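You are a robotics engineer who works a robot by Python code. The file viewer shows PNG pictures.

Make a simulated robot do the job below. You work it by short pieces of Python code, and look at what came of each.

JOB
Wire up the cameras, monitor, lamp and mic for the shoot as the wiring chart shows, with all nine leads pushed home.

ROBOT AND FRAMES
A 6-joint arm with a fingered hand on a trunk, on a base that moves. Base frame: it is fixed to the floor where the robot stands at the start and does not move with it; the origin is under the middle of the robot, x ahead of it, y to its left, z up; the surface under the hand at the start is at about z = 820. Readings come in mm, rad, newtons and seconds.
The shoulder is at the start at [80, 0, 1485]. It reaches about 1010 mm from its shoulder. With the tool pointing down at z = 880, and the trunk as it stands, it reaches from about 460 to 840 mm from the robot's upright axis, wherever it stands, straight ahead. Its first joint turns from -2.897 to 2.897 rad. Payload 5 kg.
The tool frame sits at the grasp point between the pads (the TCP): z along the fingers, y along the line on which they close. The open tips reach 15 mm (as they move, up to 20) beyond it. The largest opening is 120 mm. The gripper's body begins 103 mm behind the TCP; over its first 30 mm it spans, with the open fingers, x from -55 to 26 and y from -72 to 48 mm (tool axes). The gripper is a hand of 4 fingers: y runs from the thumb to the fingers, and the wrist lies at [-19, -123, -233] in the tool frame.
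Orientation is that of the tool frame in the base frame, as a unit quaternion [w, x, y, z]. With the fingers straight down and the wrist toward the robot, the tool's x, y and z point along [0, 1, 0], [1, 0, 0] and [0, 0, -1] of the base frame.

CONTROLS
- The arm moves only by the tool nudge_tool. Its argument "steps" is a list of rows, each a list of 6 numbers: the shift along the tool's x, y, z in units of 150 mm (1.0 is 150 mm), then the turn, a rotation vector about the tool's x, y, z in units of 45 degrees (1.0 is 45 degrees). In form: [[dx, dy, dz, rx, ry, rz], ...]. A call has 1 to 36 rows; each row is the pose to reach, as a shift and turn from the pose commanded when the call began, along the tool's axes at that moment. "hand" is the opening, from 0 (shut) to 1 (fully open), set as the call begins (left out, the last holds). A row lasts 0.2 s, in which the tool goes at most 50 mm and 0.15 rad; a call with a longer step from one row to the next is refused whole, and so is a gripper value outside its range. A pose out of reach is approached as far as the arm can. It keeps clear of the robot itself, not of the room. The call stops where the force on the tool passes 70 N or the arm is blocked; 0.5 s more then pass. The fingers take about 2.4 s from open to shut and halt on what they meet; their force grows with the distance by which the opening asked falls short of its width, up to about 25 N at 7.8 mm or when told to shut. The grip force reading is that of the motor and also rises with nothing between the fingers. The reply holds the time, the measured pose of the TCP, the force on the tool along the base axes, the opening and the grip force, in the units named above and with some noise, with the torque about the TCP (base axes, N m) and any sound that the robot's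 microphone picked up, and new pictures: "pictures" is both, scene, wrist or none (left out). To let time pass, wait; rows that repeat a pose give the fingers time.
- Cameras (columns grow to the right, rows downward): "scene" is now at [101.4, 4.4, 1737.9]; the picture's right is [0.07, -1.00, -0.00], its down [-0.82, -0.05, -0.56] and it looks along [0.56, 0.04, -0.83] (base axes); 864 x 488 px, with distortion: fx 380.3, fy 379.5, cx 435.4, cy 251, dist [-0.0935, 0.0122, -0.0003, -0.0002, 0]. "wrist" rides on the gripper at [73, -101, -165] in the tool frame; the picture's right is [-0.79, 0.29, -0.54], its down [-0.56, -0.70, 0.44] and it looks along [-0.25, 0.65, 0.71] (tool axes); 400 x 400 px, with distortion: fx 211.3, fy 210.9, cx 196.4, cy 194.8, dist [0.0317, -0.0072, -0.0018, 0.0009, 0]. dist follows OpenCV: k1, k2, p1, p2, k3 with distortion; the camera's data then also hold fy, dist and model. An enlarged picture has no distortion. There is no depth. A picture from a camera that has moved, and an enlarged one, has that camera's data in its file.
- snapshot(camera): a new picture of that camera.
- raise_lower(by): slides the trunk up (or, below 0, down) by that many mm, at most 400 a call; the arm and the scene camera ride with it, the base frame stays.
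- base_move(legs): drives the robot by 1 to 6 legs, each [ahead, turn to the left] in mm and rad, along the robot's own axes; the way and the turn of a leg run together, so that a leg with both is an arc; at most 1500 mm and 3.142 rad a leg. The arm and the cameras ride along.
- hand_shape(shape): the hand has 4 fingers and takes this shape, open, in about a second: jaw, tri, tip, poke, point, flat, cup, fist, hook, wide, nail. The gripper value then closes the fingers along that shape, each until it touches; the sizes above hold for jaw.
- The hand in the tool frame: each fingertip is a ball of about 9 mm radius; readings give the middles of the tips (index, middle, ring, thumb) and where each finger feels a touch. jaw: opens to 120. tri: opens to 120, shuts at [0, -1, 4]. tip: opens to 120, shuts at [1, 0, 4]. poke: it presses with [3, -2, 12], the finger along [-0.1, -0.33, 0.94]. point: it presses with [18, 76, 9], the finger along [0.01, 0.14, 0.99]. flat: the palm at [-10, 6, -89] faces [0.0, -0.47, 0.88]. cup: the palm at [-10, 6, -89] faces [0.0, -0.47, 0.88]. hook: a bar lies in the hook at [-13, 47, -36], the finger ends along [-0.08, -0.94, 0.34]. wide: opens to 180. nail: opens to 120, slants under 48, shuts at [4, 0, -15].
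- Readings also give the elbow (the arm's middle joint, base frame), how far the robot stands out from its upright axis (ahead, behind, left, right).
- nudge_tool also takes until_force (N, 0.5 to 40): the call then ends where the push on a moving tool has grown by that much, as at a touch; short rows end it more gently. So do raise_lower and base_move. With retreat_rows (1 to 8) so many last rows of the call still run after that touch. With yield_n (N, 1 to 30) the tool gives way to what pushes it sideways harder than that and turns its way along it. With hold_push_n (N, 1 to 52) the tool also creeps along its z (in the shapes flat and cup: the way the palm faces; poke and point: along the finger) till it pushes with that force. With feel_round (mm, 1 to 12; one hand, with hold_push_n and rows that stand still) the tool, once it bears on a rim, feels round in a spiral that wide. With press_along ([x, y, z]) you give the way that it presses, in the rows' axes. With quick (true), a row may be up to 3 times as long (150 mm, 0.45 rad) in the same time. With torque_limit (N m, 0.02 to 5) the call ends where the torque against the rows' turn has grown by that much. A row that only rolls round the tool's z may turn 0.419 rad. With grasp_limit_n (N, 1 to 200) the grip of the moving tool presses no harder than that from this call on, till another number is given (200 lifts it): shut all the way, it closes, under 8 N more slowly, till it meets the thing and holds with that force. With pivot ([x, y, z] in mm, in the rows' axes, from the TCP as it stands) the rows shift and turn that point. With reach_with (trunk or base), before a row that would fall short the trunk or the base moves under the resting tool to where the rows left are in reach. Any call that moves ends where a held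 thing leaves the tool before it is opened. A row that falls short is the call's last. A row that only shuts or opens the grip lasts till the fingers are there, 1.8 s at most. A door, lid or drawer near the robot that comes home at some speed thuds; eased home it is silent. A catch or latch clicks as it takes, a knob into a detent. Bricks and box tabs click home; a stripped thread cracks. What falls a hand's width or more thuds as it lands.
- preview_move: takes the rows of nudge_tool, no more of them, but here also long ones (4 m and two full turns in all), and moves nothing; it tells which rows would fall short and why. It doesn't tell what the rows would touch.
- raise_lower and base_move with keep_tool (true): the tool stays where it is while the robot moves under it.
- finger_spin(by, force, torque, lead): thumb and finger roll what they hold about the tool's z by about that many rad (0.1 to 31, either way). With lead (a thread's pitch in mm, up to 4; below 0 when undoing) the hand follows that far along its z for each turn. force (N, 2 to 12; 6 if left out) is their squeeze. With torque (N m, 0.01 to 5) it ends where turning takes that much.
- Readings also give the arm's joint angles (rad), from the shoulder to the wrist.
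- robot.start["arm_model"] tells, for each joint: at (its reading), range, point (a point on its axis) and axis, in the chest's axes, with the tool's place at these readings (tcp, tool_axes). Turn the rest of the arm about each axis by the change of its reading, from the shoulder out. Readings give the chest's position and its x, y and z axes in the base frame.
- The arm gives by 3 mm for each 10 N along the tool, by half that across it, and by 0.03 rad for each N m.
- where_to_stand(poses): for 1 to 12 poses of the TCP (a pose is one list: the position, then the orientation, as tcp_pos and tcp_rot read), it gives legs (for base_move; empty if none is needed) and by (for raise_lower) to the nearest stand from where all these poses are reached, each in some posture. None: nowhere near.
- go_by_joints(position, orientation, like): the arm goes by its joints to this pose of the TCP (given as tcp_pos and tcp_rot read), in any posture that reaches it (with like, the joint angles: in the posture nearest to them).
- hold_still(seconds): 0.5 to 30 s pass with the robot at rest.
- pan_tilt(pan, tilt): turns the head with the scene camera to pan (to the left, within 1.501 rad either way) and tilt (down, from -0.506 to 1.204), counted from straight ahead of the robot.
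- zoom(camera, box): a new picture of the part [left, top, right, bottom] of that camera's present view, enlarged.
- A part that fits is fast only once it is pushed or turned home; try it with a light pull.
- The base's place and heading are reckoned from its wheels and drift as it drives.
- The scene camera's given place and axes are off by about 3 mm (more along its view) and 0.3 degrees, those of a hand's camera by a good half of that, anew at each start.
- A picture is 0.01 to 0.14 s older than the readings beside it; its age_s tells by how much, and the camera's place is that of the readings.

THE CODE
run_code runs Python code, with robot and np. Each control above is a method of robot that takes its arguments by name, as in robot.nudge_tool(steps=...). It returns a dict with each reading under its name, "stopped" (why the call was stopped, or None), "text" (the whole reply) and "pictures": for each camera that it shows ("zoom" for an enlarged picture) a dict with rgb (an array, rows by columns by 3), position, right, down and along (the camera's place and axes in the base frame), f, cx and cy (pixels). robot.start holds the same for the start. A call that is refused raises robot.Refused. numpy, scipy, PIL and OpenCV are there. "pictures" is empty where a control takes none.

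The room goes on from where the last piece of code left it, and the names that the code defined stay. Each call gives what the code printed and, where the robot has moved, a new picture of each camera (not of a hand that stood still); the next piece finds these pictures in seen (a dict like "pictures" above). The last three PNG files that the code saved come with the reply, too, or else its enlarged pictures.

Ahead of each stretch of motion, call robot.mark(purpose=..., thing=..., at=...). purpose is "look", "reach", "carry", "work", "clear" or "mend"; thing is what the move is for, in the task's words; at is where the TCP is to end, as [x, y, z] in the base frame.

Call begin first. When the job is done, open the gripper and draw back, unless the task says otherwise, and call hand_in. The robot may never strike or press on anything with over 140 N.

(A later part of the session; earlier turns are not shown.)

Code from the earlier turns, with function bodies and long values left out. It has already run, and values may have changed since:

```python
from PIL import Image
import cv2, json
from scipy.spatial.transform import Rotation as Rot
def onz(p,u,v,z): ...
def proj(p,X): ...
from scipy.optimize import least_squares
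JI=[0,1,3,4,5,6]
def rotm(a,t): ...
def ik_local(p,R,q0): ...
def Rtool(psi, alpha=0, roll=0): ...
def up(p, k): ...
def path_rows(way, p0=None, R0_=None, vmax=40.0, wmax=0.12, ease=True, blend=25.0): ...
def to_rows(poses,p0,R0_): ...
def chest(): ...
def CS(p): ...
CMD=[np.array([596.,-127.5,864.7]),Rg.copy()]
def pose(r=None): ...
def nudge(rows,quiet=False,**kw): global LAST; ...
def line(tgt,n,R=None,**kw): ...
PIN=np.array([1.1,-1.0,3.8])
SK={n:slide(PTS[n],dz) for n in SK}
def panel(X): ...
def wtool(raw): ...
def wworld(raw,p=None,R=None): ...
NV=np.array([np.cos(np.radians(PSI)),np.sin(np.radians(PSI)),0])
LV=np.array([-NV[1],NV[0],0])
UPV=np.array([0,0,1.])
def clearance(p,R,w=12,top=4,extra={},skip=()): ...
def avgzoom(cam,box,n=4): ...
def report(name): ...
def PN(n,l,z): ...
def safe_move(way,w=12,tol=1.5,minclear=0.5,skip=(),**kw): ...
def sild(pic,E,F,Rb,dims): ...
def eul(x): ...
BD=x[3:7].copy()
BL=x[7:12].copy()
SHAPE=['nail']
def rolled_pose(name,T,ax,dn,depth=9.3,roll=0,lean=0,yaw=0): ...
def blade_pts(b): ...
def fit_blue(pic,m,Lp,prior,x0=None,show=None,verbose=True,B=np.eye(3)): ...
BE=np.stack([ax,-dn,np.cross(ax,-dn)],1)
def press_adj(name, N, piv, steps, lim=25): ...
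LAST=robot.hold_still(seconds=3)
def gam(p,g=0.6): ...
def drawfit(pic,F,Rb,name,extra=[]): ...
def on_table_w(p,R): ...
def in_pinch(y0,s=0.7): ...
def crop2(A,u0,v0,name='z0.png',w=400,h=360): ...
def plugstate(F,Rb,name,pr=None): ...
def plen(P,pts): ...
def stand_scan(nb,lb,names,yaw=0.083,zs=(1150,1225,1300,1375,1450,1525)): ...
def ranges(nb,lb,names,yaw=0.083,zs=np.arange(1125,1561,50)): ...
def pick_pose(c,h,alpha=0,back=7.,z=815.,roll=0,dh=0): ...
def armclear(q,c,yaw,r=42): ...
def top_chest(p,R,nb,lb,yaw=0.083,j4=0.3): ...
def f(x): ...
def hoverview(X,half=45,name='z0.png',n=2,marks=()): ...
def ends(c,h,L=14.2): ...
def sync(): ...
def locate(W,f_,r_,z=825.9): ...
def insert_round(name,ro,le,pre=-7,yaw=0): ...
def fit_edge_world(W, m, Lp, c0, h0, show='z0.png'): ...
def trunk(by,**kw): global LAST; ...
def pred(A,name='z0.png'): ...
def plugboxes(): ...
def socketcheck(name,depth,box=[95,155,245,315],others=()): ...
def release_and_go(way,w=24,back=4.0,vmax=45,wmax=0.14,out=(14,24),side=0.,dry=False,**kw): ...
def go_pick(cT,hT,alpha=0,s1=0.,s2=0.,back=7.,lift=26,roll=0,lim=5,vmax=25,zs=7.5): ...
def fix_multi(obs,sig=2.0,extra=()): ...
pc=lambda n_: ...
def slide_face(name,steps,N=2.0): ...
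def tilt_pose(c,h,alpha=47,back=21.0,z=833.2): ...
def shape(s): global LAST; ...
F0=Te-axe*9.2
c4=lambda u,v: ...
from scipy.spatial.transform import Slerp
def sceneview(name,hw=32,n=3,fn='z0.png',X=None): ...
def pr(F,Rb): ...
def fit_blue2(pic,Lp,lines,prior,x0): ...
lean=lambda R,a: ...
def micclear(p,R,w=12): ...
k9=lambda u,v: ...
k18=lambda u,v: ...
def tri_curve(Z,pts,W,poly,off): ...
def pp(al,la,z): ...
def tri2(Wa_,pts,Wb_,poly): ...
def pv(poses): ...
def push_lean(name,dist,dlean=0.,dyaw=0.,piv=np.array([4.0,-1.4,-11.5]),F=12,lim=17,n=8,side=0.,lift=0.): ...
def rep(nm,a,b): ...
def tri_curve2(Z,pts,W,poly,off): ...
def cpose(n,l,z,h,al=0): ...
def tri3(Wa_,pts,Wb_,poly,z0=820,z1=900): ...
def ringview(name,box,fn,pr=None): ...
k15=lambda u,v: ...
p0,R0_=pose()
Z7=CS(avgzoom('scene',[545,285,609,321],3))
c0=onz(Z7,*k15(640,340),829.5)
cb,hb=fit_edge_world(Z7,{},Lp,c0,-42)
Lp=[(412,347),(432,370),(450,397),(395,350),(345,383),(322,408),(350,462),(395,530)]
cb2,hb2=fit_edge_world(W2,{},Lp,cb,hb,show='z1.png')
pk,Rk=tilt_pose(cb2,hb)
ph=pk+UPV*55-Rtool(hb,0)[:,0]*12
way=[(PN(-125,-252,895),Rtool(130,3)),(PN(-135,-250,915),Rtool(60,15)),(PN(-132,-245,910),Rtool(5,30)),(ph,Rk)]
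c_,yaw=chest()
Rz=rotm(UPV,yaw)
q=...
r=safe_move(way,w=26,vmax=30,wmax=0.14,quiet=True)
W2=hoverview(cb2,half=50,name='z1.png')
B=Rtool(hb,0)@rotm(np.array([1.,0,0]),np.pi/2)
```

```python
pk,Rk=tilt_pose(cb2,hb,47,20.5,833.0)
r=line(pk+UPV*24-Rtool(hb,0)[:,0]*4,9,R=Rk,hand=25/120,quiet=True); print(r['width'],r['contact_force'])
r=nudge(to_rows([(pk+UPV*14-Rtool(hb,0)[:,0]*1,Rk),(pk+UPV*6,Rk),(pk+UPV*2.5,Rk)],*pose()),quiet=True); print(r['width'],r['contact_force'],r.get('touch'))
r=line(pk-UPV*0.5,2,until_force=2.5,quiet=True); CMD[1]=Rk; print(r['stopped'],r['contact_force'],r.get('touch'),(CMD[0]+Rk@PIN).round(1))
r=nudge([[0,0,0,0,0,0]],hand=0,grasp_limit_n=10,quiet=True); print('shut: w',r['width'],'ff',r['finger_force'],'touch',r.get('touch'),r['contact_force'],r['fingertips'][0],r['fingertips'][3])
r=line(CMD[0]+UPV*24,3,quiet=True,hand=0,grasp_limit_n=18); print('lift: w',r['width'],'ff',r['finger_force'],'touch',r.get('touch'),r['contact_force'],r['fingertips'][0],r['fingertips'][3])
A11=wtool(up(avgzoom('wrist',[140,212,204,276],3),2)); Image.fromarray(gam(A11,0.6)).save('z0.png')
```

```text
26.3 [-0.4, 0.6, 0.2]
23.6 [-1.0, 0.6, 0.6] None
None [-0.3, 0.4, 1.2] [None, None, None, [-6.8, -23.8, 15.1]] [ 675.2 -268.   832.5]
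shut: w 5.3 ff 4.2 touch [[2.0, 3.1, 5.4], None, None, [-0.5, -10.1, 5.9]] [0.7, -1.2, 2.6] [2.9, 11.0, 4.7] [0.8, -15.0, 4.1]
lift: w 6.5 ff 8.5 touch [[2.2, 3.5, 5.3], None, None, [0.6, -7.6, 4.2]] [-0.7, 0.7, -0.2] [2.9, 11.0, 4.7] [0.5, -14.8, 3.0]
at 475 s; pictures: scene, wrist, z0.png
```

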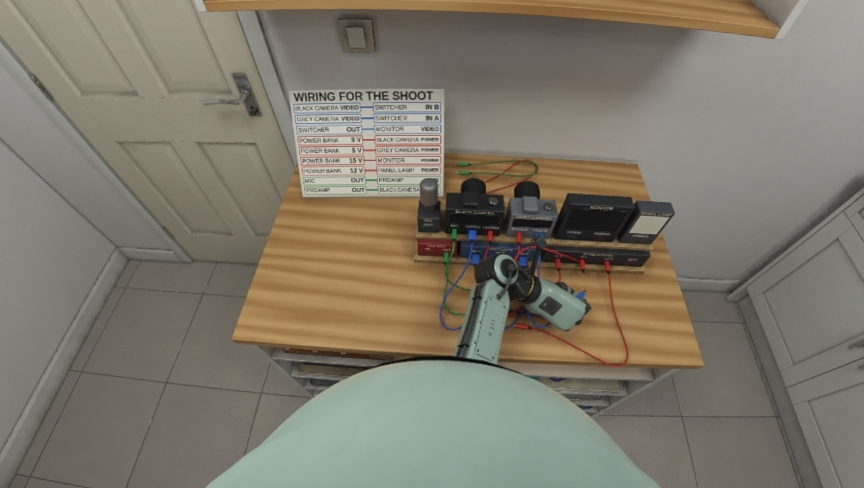

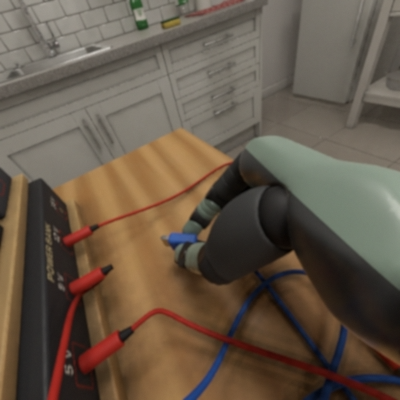

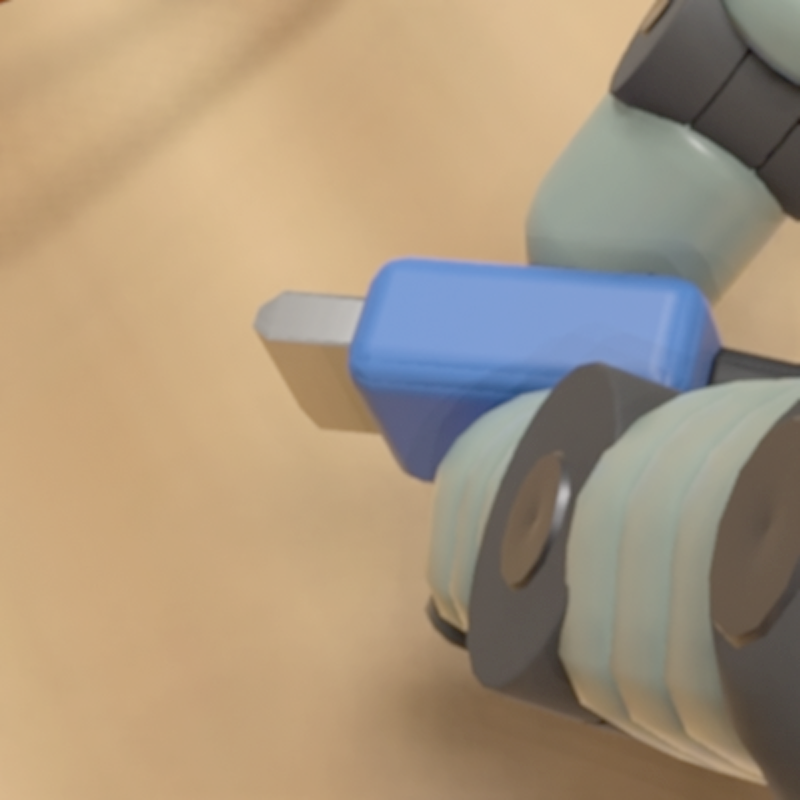

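```python
m={k:np.array(v,float) for k,v in dict(fbc=(286,292),fc=(266,340),nc=(320,428)).items()}
Lp=[(402,258),(530,266),(680,280),(703,295),(719,340),(378,280),(352,342),(351,372),(380,432),(405,468),(428,481)]
def pr(F,Rb):
    mid=np.array([1.6,-1.5,4.3]); return [((mid-F)@Rb[:,2])/0.6]
Fb,Rbb=fit_blue(A11,m,Lp,pr,x0=np.r_[F0,0,0,0],B=BE); print('pinch in plug',(Rbb.T@(np.array([1.6,-1.5,4.3])-Fb)).round(1))
tipT=Fb+Rbb[:,0]*9.0; axT=Rbb[:,0]; dnT=-Rbb[:,1]
p1,R1=rolled_pose('MONVID',tipT,axT,dnT,-10,0,-4); p0,R0_=pose(); sl=Slerp([0,1],Rot.from_matrix([R0_,R1]))
way=[(PN(-100,-248,895),sl(0.2).as_matrix()),(PN(-75,-245,928),sl(0.7).as_matrix()),(p1-NV*16+UPV*3,R1),(p1,R1)]
print([clearance(p,R,12,1)[0] for p,R in path_rows(way,vmax=30)])
robot.mark(purpose='carry',thing='blue lead plug to monitor VIDEO',at=[float(v) for v in p1])
r=safe_move(way,vmax=30,wmax=0.13,hand=0,grasp_limit_n=20,minclear=5); sync()
raw=avgzoom('wrist',[140,212,204,276],3); A11=wtool(up(raw,2)); drawfit(A11,Fb,Rbb,'z1.png'); Zs=sceneview('MONVID')
```

```text
F [12.8 -2.5 21.4] ypr [ 1.9 -4.5 -3.3] rms 0.95 sd [0.6 0.4 0.6]
pinch in plug [-20.    4.2  -0.3]
[(33.7, 'index', 'table'), (44.2, 'index', 'table'), (55.0, 'index', 'table'), (59.9, 'thumb', 'relief V5'), (61.4, 'thumb', 'relief V5'), (61.1, 'index', 'relief V9'), (60.2, 'index', 'relief V9'), (59.8, 'index', 'relief V9'), (59.9, 'index', 'relief V9'), (60.6, 'index', 'relief V9'), (60.8, 'index', 'relief V9'), (56.4, 'index', 'relief V9'), (49.1, 'index', 'relief V9'), (43.0, 'index', 'low'), (34.0, 'index', 'low'), (24.4, 'index', 'low'), (15.6, 'index', 'low')]
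ik err 0.0 q end [ 0.87  0.62  0.95  0.86 -1.72  1.62] clear (15.6, 'index', 'low')
t 478.7 p [ 765.4 -245.4  924.4] F [-0.4, -0.2, -0.5] T [0.01, -0.04, 0.04] w 4.3 ff 9.0 stop None
   tips [2.8, 11.1, 6.0] [1.8, -13.8, 2.9] q [0.869, 0.616, 0.0, 0.946, 0.864, -1.721, 1.627]
   > touch: [[2.3, 4.9, 5.1], -, -, [1.7, -7.2, 4.7]]
   > joints allow a turn about the tool's z of: [0.349, -2.094]
   cmd [ 765.478 -247.24   924.975] fk [ 765.831 -246.052  924.276] dR [ 0.265 -0.082 -0.18 ]
sync preview [ 765.4 -247.5  924.6] meas [ 765.6 -245.7  924.3] dR [-0.07 -0.08 -0.04]
socket px [641.  368.2] px/mm n,l,z [array([-1.14, -6.41]), array([-8.08, -0.42]), array([ 2.43, -4.78])]
at 479 s; pictures: scene, wrist, z1.png, z0.png
```

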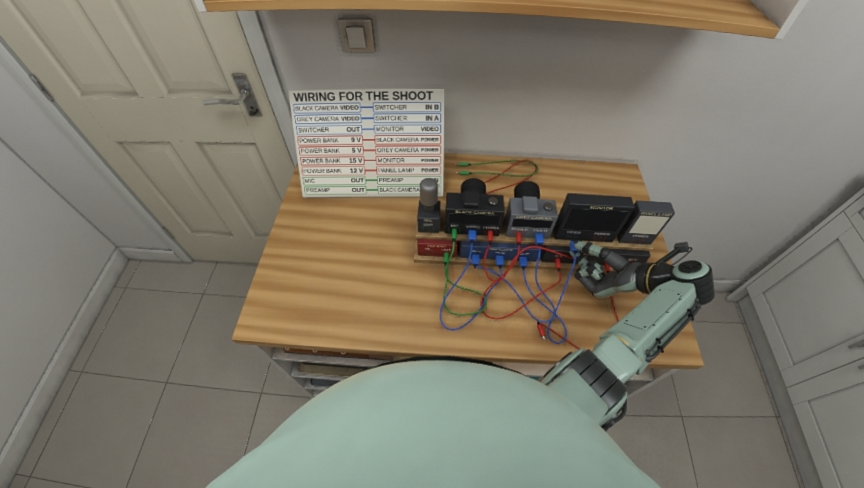

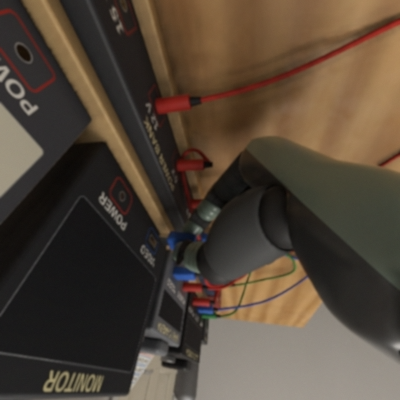

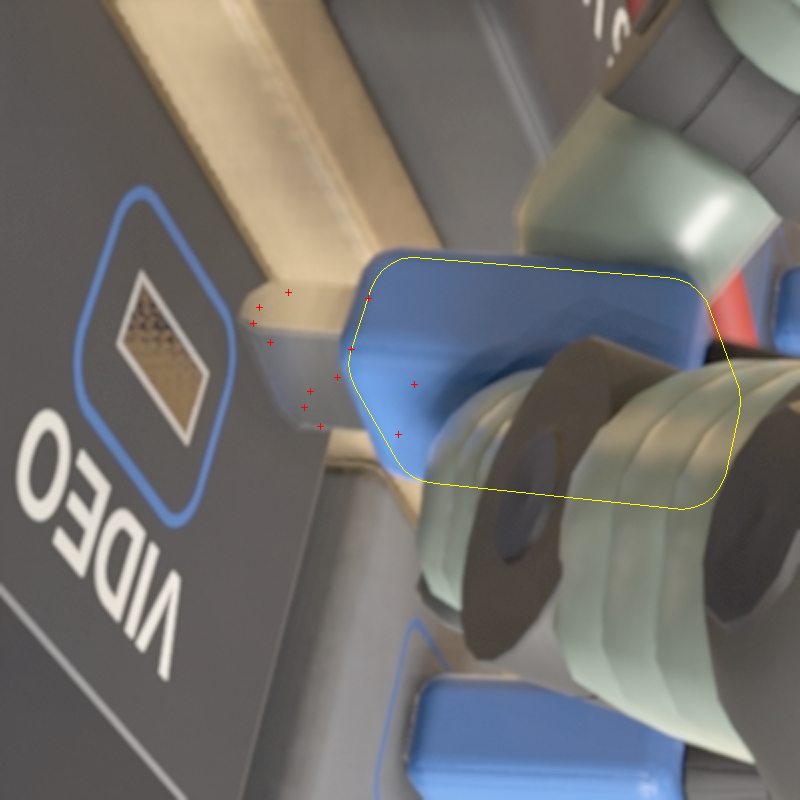

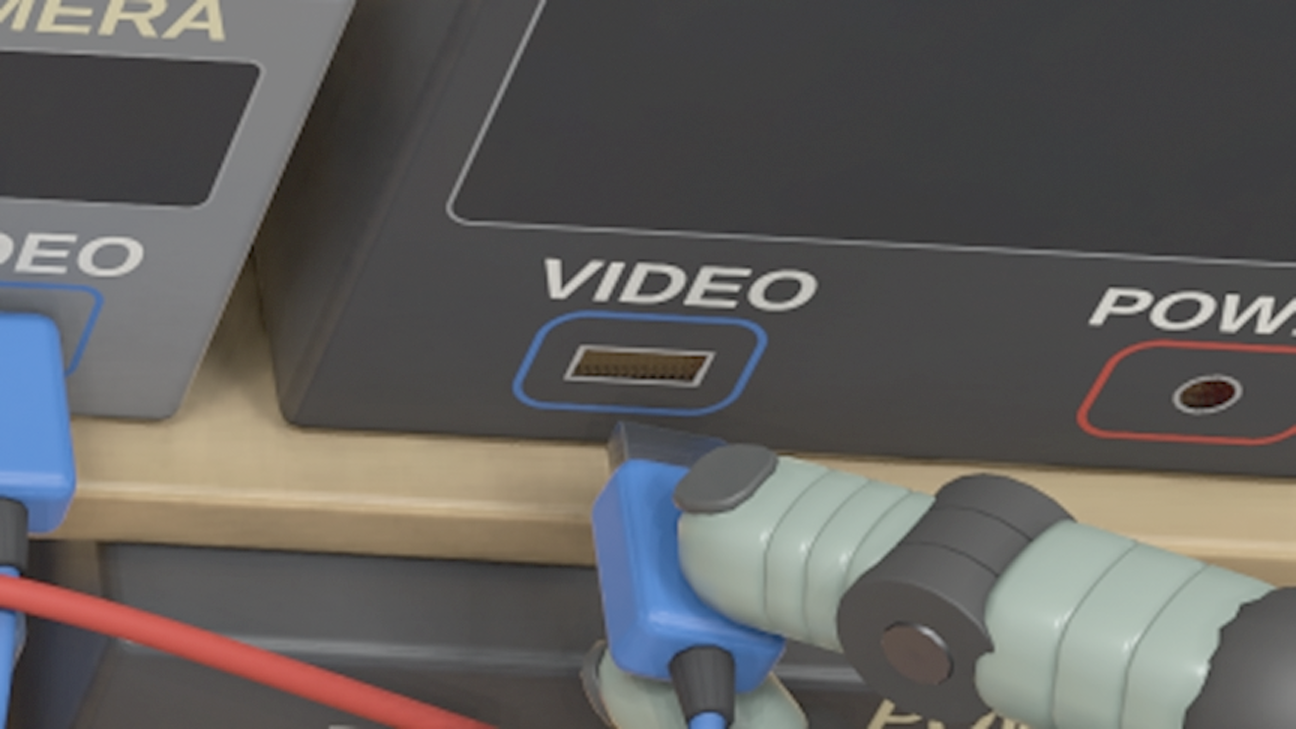

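```python
W13=wworld(up(raw,2))
def joint_fit(name,Ww,mw,Lw,sw,Zs,ms,Ls,ss,F_,Rb_):
    p,R=pose(); X0=p+R@F_; B=R@Rb_; bp=blade_pts(BL)
    def f(x):
        F=x[:3];Rb=B@eul(x[3:6]); qw=dict(Ww); qw['position']=Ww['position']+x[6:9]; qs=dict(Zs); qs['position']=Zs['position']+x[9:12]
        o=[(proj(qw,F+Rb@bp[k])-v)/2 for k,v in mw.items()]+[sild(qw,np.array(Lw,float),F,Rb,BD)/1.5,(proj(qw,SK[name])-sw)/1.5]
        o+=[(proj(qs,F+Rb@bp[k])-np.array(k15(*v)))/1.5 for k,v in ms.items()]+[sild(qs,np.array([k15(*v) for v in Ls]),F,Rb,BD)/1.2,(proj(qs,SK[name])-np.array(k15(*ss)))/0.7]
        return np.concatenate(o+[x[6:9]/1.5,x[9:12]/3])
    s=least_squares(f,np.r_[X0,np.zeros(9)]); x=s.x; F=x[:3];Rb=B@eul(x[3:6])
    print('rms',np.sqrt(np.mean(s.fun**2)).round(2),'hand shift',(np.array([NV,LV,UPV])@x[6:9]).round(1))
    Ft=R.T@(F-p-x[6:9]); Rt=R.T@Rb; plugstate(Ft,Rt,name,(p+x[6:9],R))
    qs=dict(Zs); qs['position']=Zs['position']+x[9:12]; img=drawfit(qs,F,Rb,'z0.png'); Image.fromarray(cv2.resize(img[180:480,300:640],None,fx=3,fy=3,interpolation=cv2.INTER_CUBIC)).save('z0.png')
    return Ft,Rt,x[6:9]
mw={k:np.array(v,float) for k,v in dict(fbc=(273,281),fc=(256,328),nc=(305,428)).items()}
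Lw=[(395,249),(520,254),(660,270),(690,285),(706,330),(365,272),(342,340),(341,368),(365,428),(385,468),(410,480)]
Fb,Rbb,d=joint_fit('MONVID',W13,mw,Lw,np.array([164,358.]),Zs,{'nt':(620,423),'ft':(727,440)},[(630,461),(612,477),(594,507),(603,590),(616,662),(640,678),(750,692),(779,655)],(640,367),Fb,Rbb)
tipT=Fb+Rbb[:,0]*9.0; axT=Rbb[:,0]; dnT=-Rbb[:,1]; print('pinch in plug',(Rbb.T@(np.array([2.2,-1.1,4.5])-Fb)).round(1))
```

```text
rms 1.14 hand shift [-1.2 -1.7  0.8]
tip rel socket [-9.9 -1.9  0.2] plug yaw(left) -2.4 nose up -2.9 roll 5.2
pinch in plug [-20.6   4.9  -0.8]
at 479 s; pictures: z0.png
```

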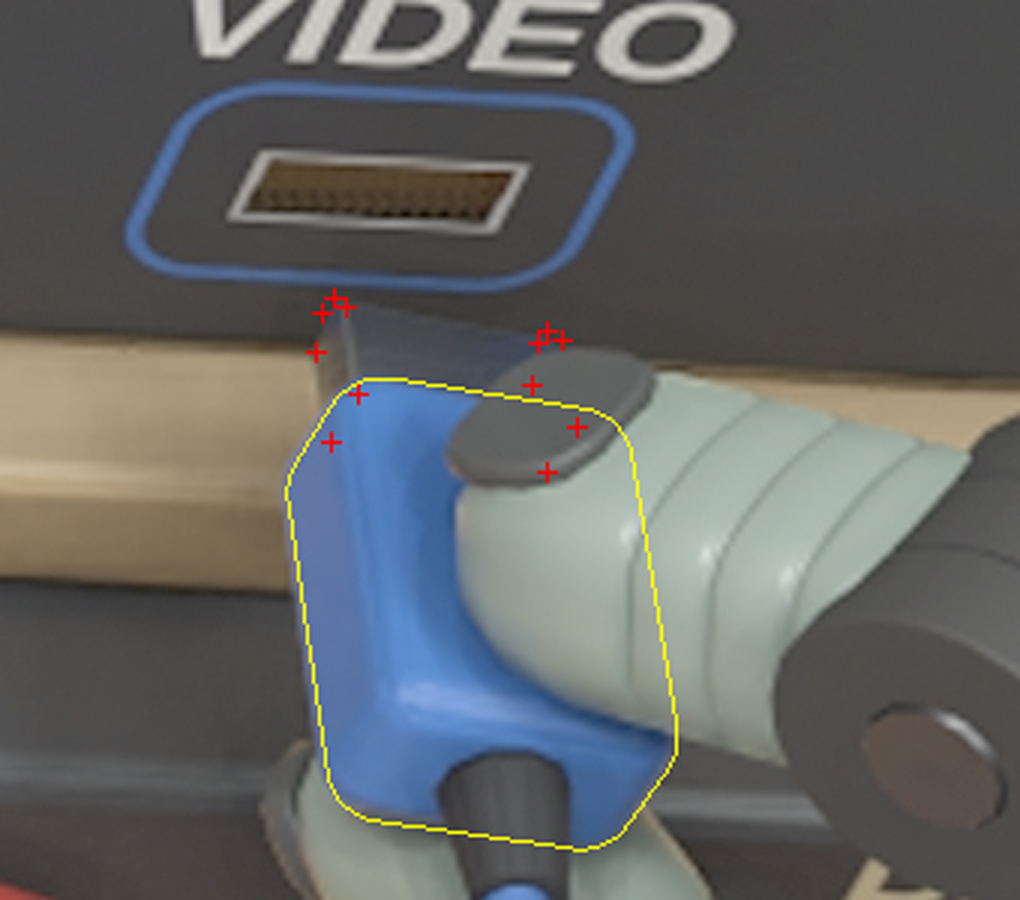

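```python
p1,R1=rolled_pose('MONVID',tipT,axT,dnT,-3.0,1.0,-4); p1=p1-d-UPV*0.4
print(clearance(p1+d+NV*12.5,R1,12,3))
robot.mark(purpose='work',thing='push the blue plug into monitor VIDEO',at=[float(v) for v in p1+NV*12.5])
r=line(p1,2,R=R1,quiet=True); report('MONVID')
r=line(p1+NV*7.5,5,until_force=3.5,quiet=True); CMD[1]=R1; print(r['stopped'],r['finger_force'],r['fingertips'][0],r['fingertips'][3]); report('MONVID')
raw=avgzoom('wrist',[140,212,204,276],3); A11=wtool(up(raw,2)); drawfit(A11,Fb,Rbb,'z1.png'); Zs=sceneview('MONVID')
```

```text
[(2.1, 'index', 'low'), (3.3, 'index', 'shelf'), (11.1, 'thumb', 'MON')]
   tip rel socket: meas [-2.3  1.2 -2.1] cmd [-1.8  1.7 -1.2] F panel [ 0.8  0.  -0.2]
stopped in row 5: the force on the tool changed by as much as was asked; the commanded pose now lies on the row's line, as far along as the tool got 12.7 [2.4, 10.0, 5.4] [1.2, -14.5, 4.2]
   tip rel socket: meas [ 1.2  0.2 -0.6] cmd [ 1.2  0.2 -0.4] F panel [-0.7 -0.  -0.5]
socket px [642.3 367.7] px/mm n,l,z [array([-1.14, -6.41]), array([-8.08, -0.42]), array([ 2.43, -4.78])]
at 482 s; pictures: scene, wrist, z1.png, z0.png
```

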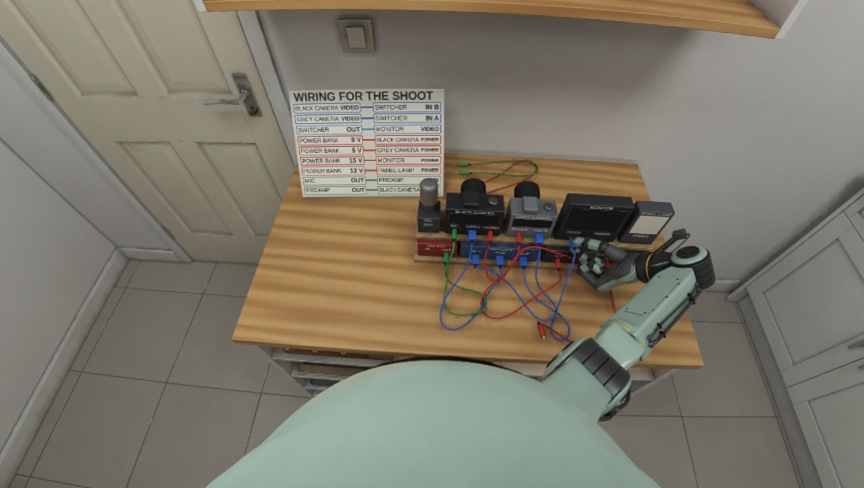

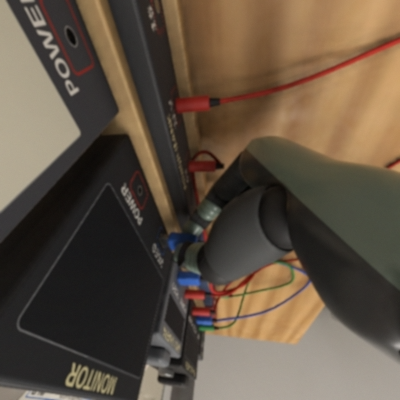

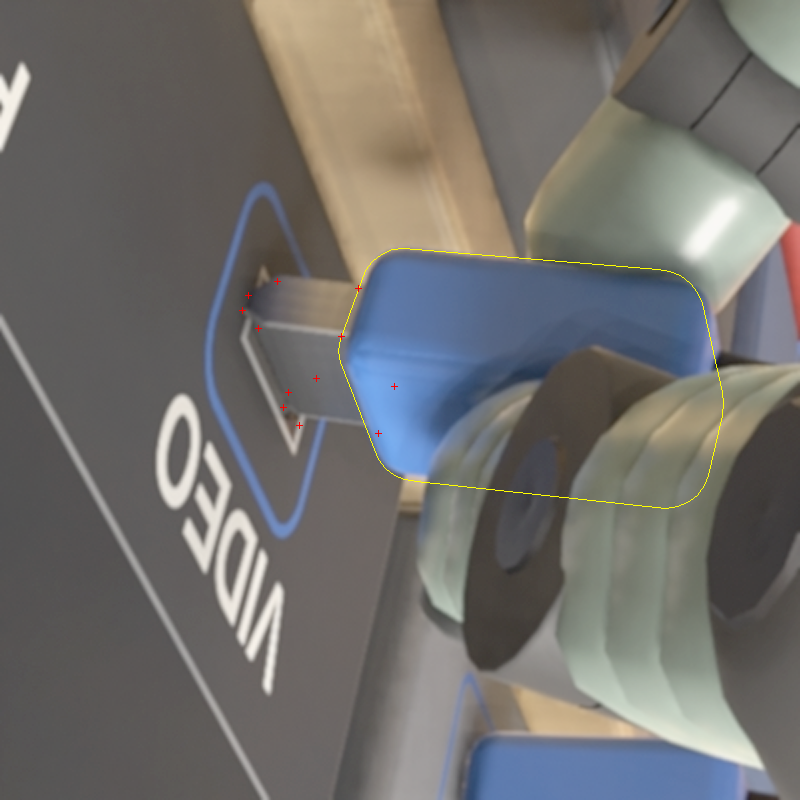

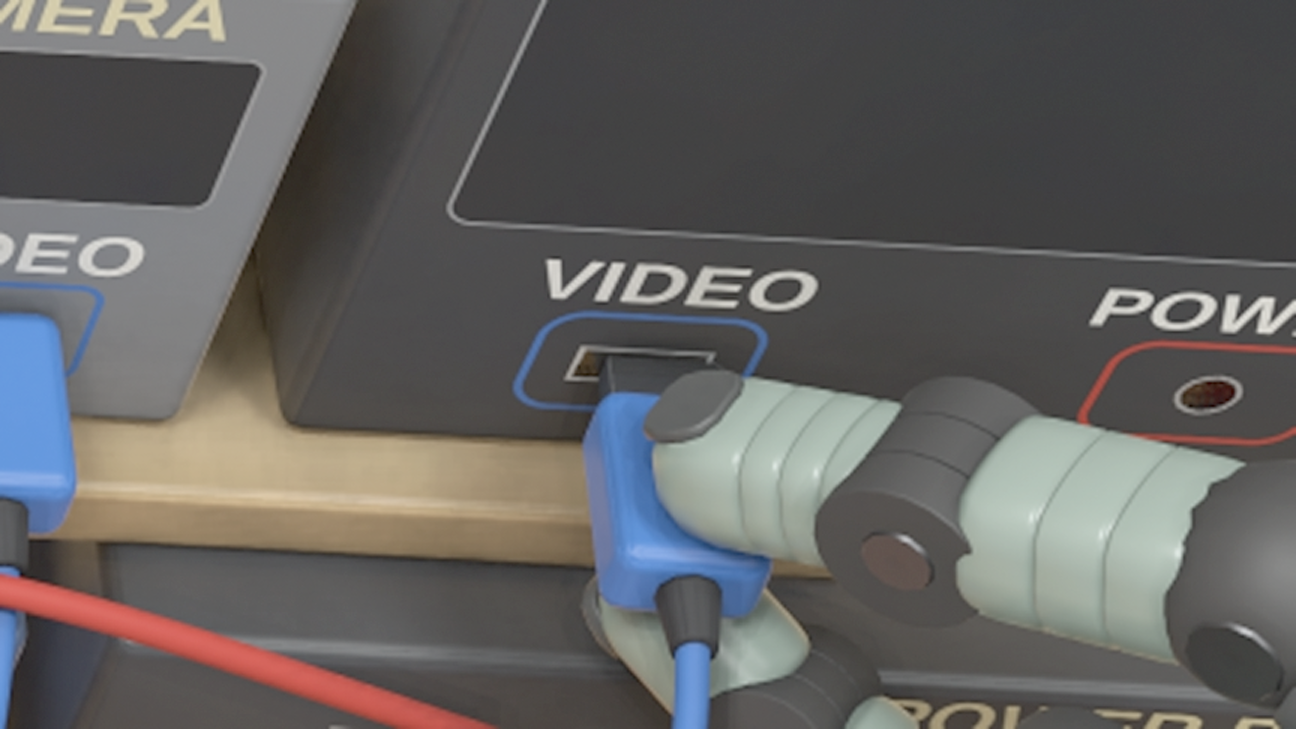

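```python
W13=wworld(up(raw,2))
mw={k:np.array(v,float) for k,v in dict(fbc=(277,277),fc=(263,321),nc=(303,415)).items()}
Lw=[(400,250),(520,259),(660,271),(697,288),(713,340),(368,275),(346,345),(346,372),(366,428),(385,463),(410,476)]
Fb,Rbb,d=joint_fit('MONVID',W13,mw,Lw,np.array([279,361.5]),Zs,{'nt':(607,355),'ft':(714,368)},[(617,393),(598,407),(583,440),(590,520),(598,595),(622,609),(740,618),(768,585)],(641,367.5),Fb,Rbb)
tipT=Fb+Rbb[:,0]*9.0; axT=Rbb[:,0]; dnT=-Rbb[:,1]; print('pinch in plug',(Rbb.T@(np.array([1.8,-1.5,4.8])-Fb)).round(1))
```

```text
rms 1.13 hand shift [-0.4 -1.7  0.5]
tip rel socket [ 0.7 -2.  -0.2] plug yaw(left) -3.2 nose up -3.4 roll -0.6
pinch in plug [-20.3   5.4  -1.7]
at 482 s; pictures: z0.png
```

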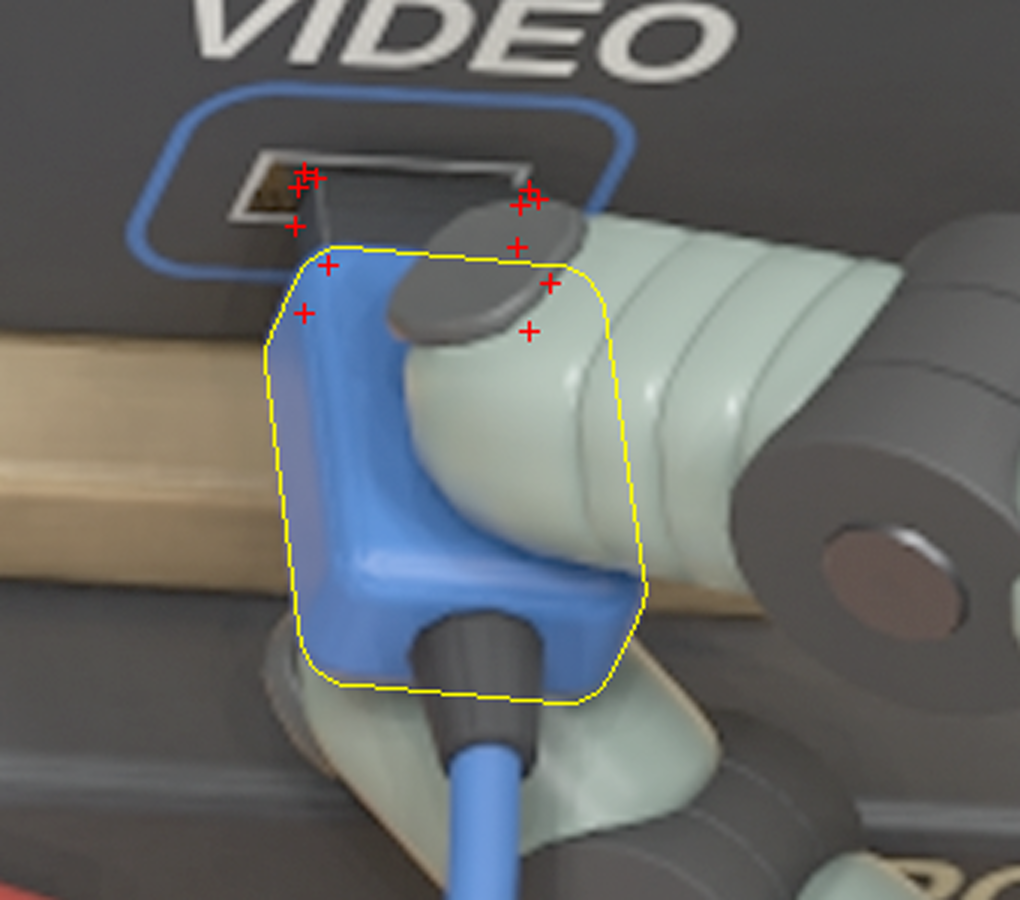

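```python
p0,R0_=pose(); c0=p0+R0_@tipT
R1=rotm(UPV,np.radians(2))@lean(R0_,-1.5); Rm=Slerp([0,1],Rot.from_matrix([R0_,R1]))(0.5).as_matrix()
c1=c0+LV*2.4-UPV*0.1
r=nudge(to_rows([(c0-NV*1.3+LV*1.2-Rm@tipT,Rm),(c1-NV*1.3-R1@tipT,R1)],p0,R0_),quiet=True); report('MONVID')
r=line(c1+NV*5-R1@tipT,5,until_force=4,quiet=True); CMD[1]=R1; print(r['stopped'],r['finger_force']); report('MONVID')
raw=avgzoom('wrist',[140,212,204,276],3); A11=wtool(up(raw,2)); drawfit(A11,Fb,Rbb,'z1.png'); Zs=sceneview('MONVID')
```

```text
tip rel socket: meas [ 0.2  2.6 -1. ] cmd [-0.2  2.1 -0.8] F panel [-0.2  0.2 -0.7]
stopped in row 5: the force on the tool changed by as much as was asked; the commanded pose now lies on the row's line, as far along as the tool got 20.2
   tip rel socket: meas [ 3.7  2.7 -2.1] cmd [ 3.7  2.7 -2. ] F panel [-2.5  0.3 -3. ]
socket px [641.  366.1] px/mm n,l,z [array([-1.14, -6.41]), array([-8.08, -0.42]), array([ 2.43, -4.78])]
at 488 s; pictures: scene, wrist, z1.png, z0.png
```

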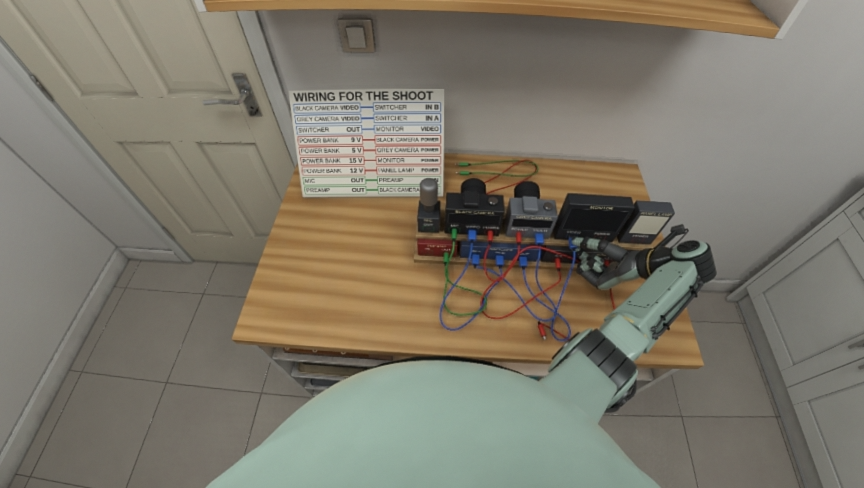

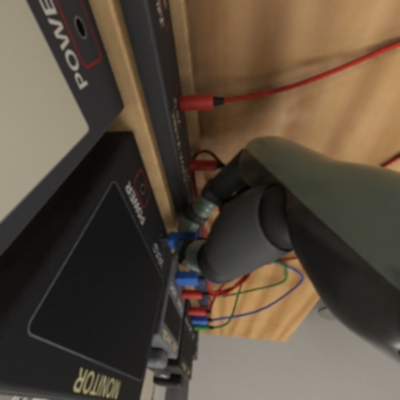

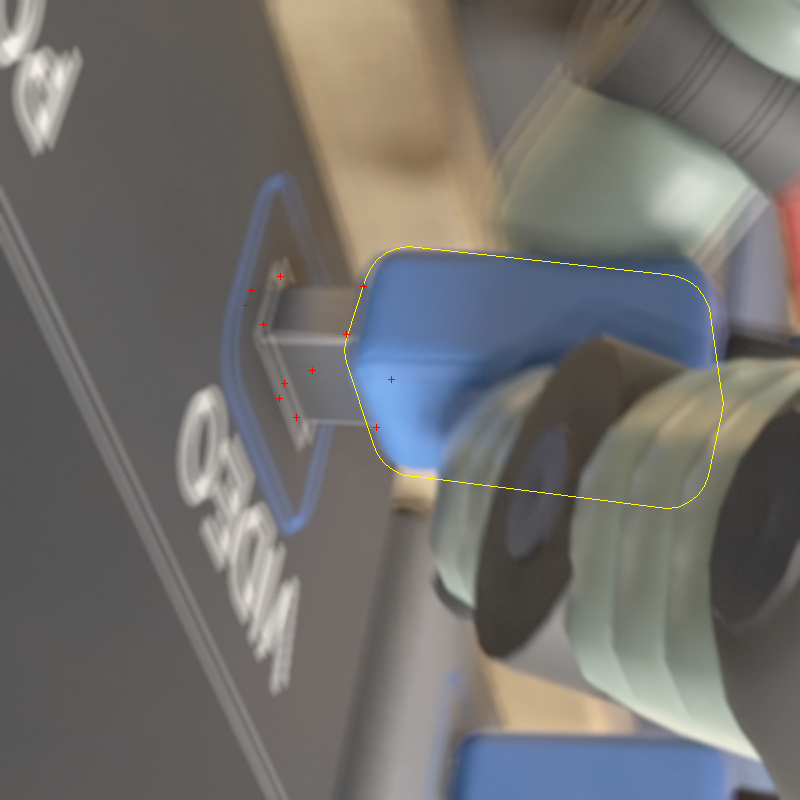

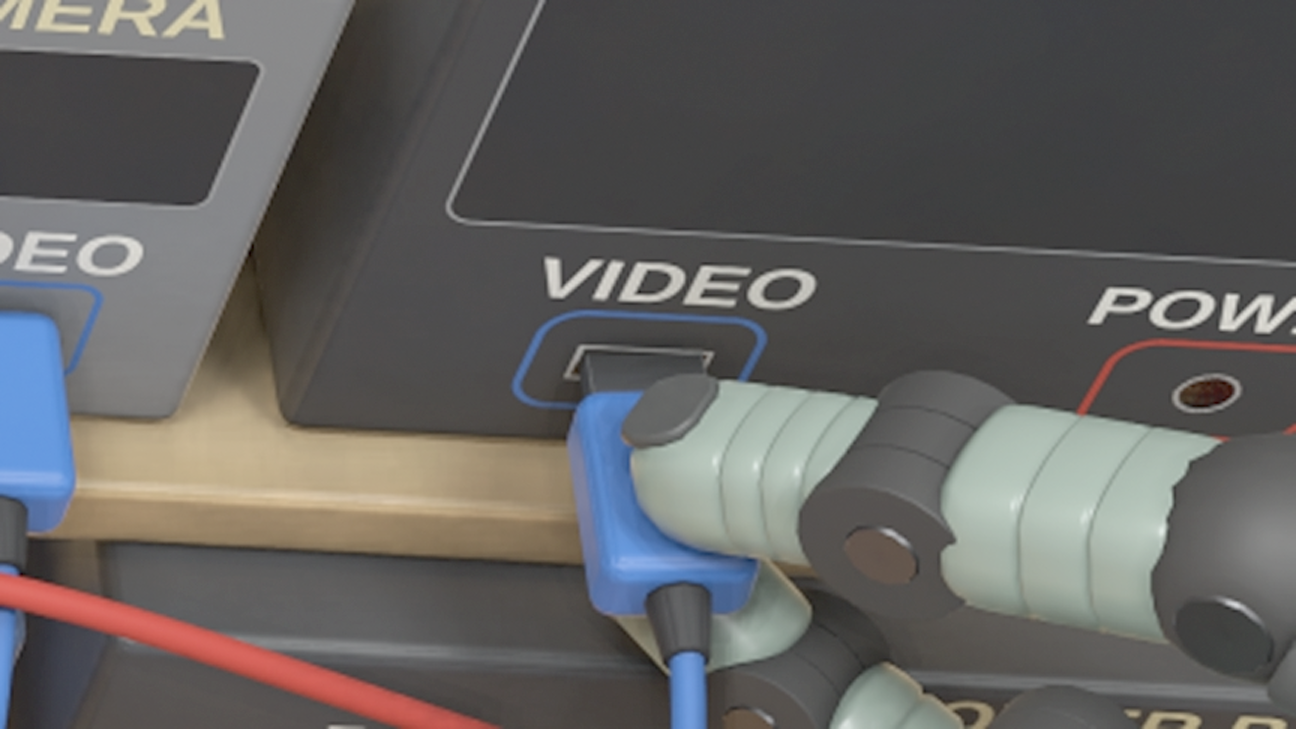

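```python
raw=avgzoom('wrist',[140,212,204,276],3); A11=wtool(up(raw,2)); drawfit(A11,Fb,Rbb,'z1.png',extra=[(np.array(LAST['fingertips'][0]),8.8),(np.array(LAST['fingertips'][3]),10.5)]); print(LAST['fingertips'],LAST['touch'],LAST['clock']); Zs=sceneview('MONVID')
```

```text
[[5.9, 11.5, 5.1], [-10.9, -2.7, -69.1], [-34.2, -5.2, -77.7], [0.2, -13.2, 3.3]] [[6.0, 5.1, 4.7], None, None, [1.9, -6.7, 4.3]] 487.4
socket px [641.  366.1] px/mm n,l,z [array([-1.14, -6.41]), array([-8.08, -0.42]), array([ 2.43, -4.78])]
at 488 s; pictures: z1.png, z0.png
```

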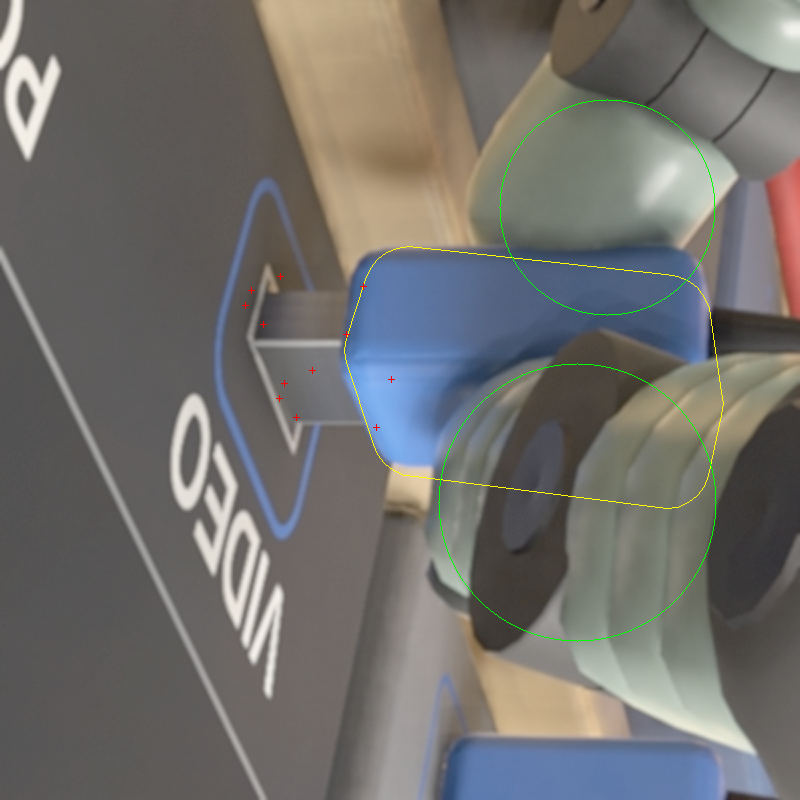

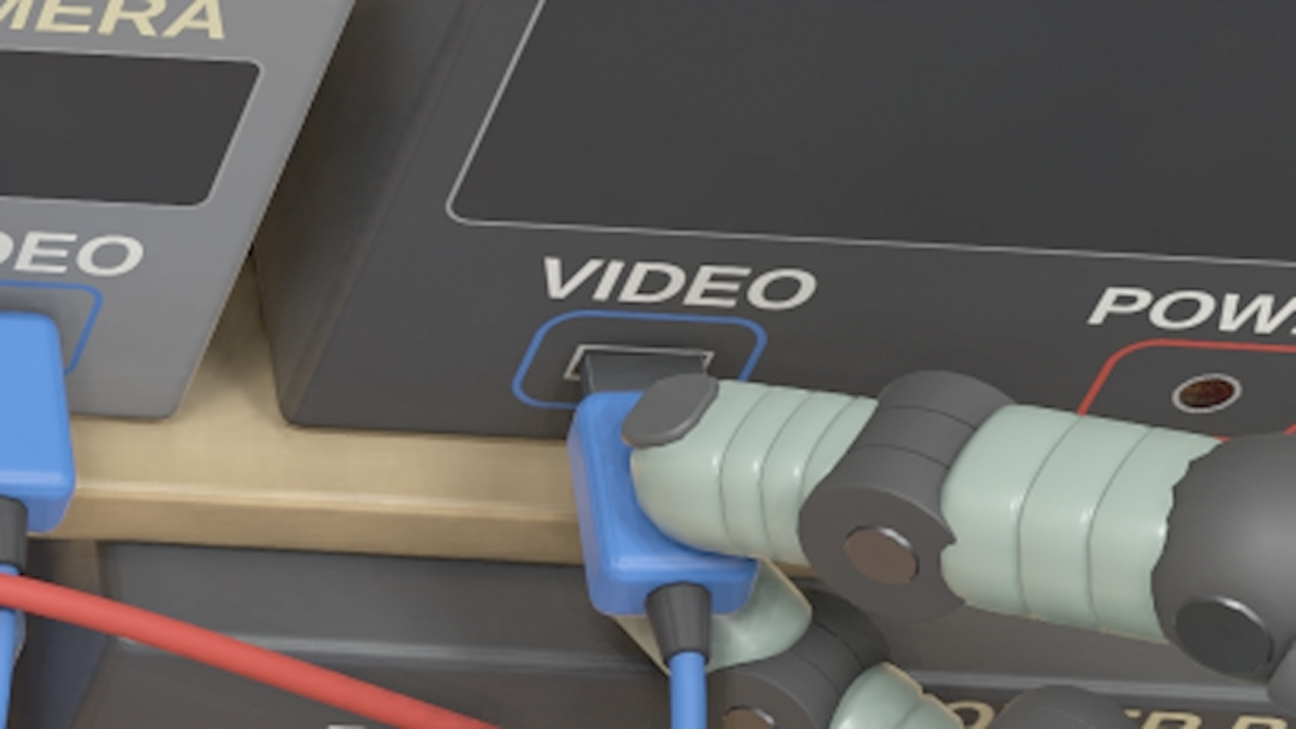

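```python
W13=wworld(up(raw,2))
Lw=[(385,249),(520,248),(660,248),(695,262),(706,320),(358,268),(340,345),(342,375),(362,420),(385,460),(410,466)]
Fb,Rbb,d=joint_fit('MONVID',W13,{},Lw,np.array([280.5,360]),Zs,{},[(600,392),(582,404),(568,438),(578,520),(590,598),(612,613),(728,617),(757,582)],(640,366),Fb,Rbb)
tipT=Fb+Rbb[:,0]*9.0; axT=Rbb[:,0]; dnT=-Rbb[:,1]; print('pinch in plug',(Rbb.T@(np.array([4.5,-1.0,4.3])-Fb)).round(1)); print(clearance(CMD[0]+d+NV*8,CMD[1],12,3))
```

```text
rms 0.97 hand shift [-1.6 -1.4 -0.2]
tip rel socket [ 2.4 -0.4  0.3] plug yaw(left) -0.9 nose up 2.2 roll -7.0
pinch in plug [-18.7   5.9  -1.3]
[(1.3, 'index', 'low'), (2.4, 'index', 'shelf'), (9.8, 'thumb', 'MON')]
at 488 s; pictures: z0.png
```

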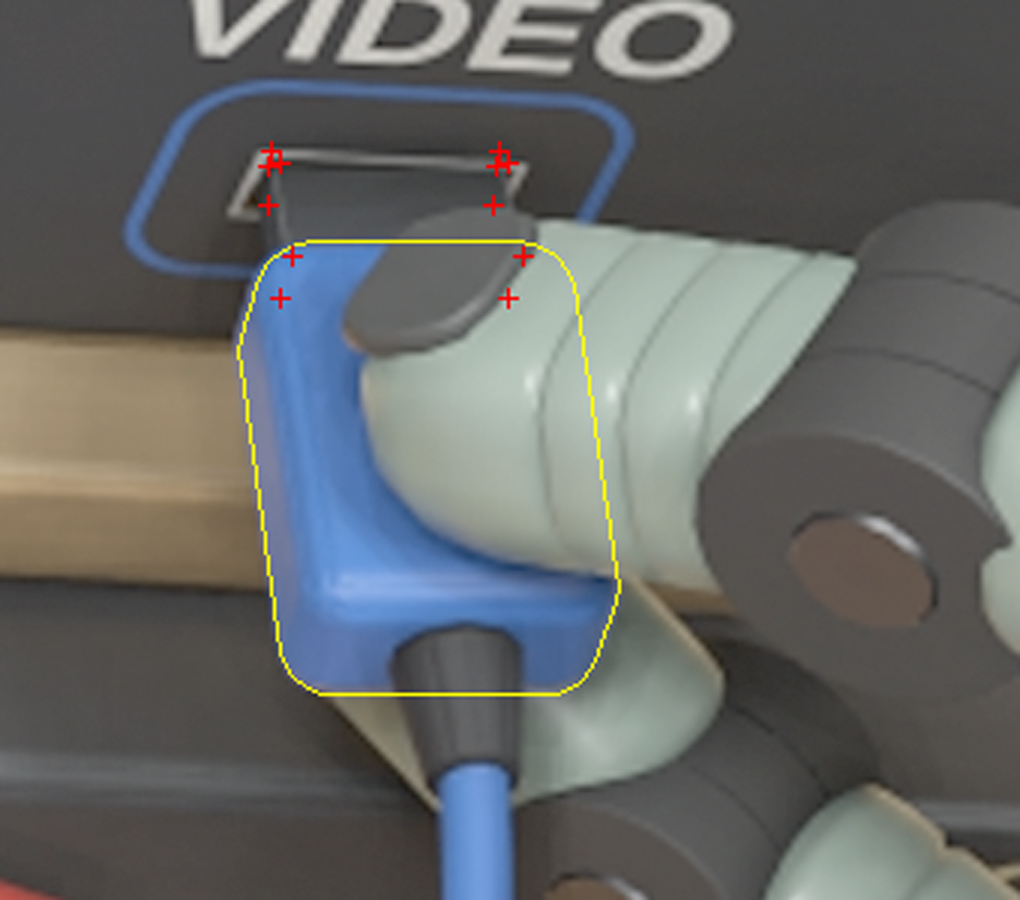

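```python
Pp=np.array([3.5,-1.,4.5]); p0,R0_=pose(); c0=p0+R0_@Pp
for le,ro in ((-4,3),(-6,3),(-8,3),(-6,0)):
    R=lean(rotm(NV,np.radians(ro))@R0_,le); print(le,ro,clearance(c0+d+NV*8+LV*2+UPV*1.8-R@Pp,R,12,3))
r=press_adj('MONVID',20,Pp,[(0,0,-1,1,0),(0.3,0.3,-2,2,0),(0.7,0.6,-3,3,0),(1.1,1.0,-4,3.5,0),(1.5,1.4,-5,3.5,0),(1.9,1.8,-6,3.5,0)],lim=22)
raw=avgzoom('wrist',[140,212,204,276],3); A11=wtool(up(raw,2)); drawfit(A11,Fb,Rbb,'z1.png'); Zs=sceneview('MONVID')
```

```text
-4 3 [(4.1, 'index', 'low'), (4.3, 'index', 'shelf'), (8.9, 'thumb', 'MON')]
-6 3 [(4.7, 'index', 'shelf'), (5.1, 'index', 'low'), (8.4, 'thumb', 'MON')]
-8 3 [(5.2, 'index', 'shelf'), (6.2, 'index', 'low'), (8.0, 'thumb', 'MON')]
-6 0 [(4.7, 'index', 'shelf'), (5.5, 'index', 'low'), (8.4, 'thumb', 'MON')]
['touch: [[2.1, 6.2, 5.0], -, -, [-0.4, -5.6, 2.9]]'] T [0.0, 0.01, 0.04] w 5.7 ff 22.0 [3.0, 11.2, 4.6] [-0.9, -12.9, 3.2]
   tip rel socket: meas [ 9.3  0.7 -1.4] cmd [ 9.3  0.5 -1.4] F panel [-16.4  -4.2   0.8]
socket px [641.7 367. ] px/mm n,l,z [array([-1.14, -6.39]), array([-8.08, -0.41]), array([ 2.42, -4.8 ])]
at 489 s; pictures: scene, wrist, z1.png, z0.png
```

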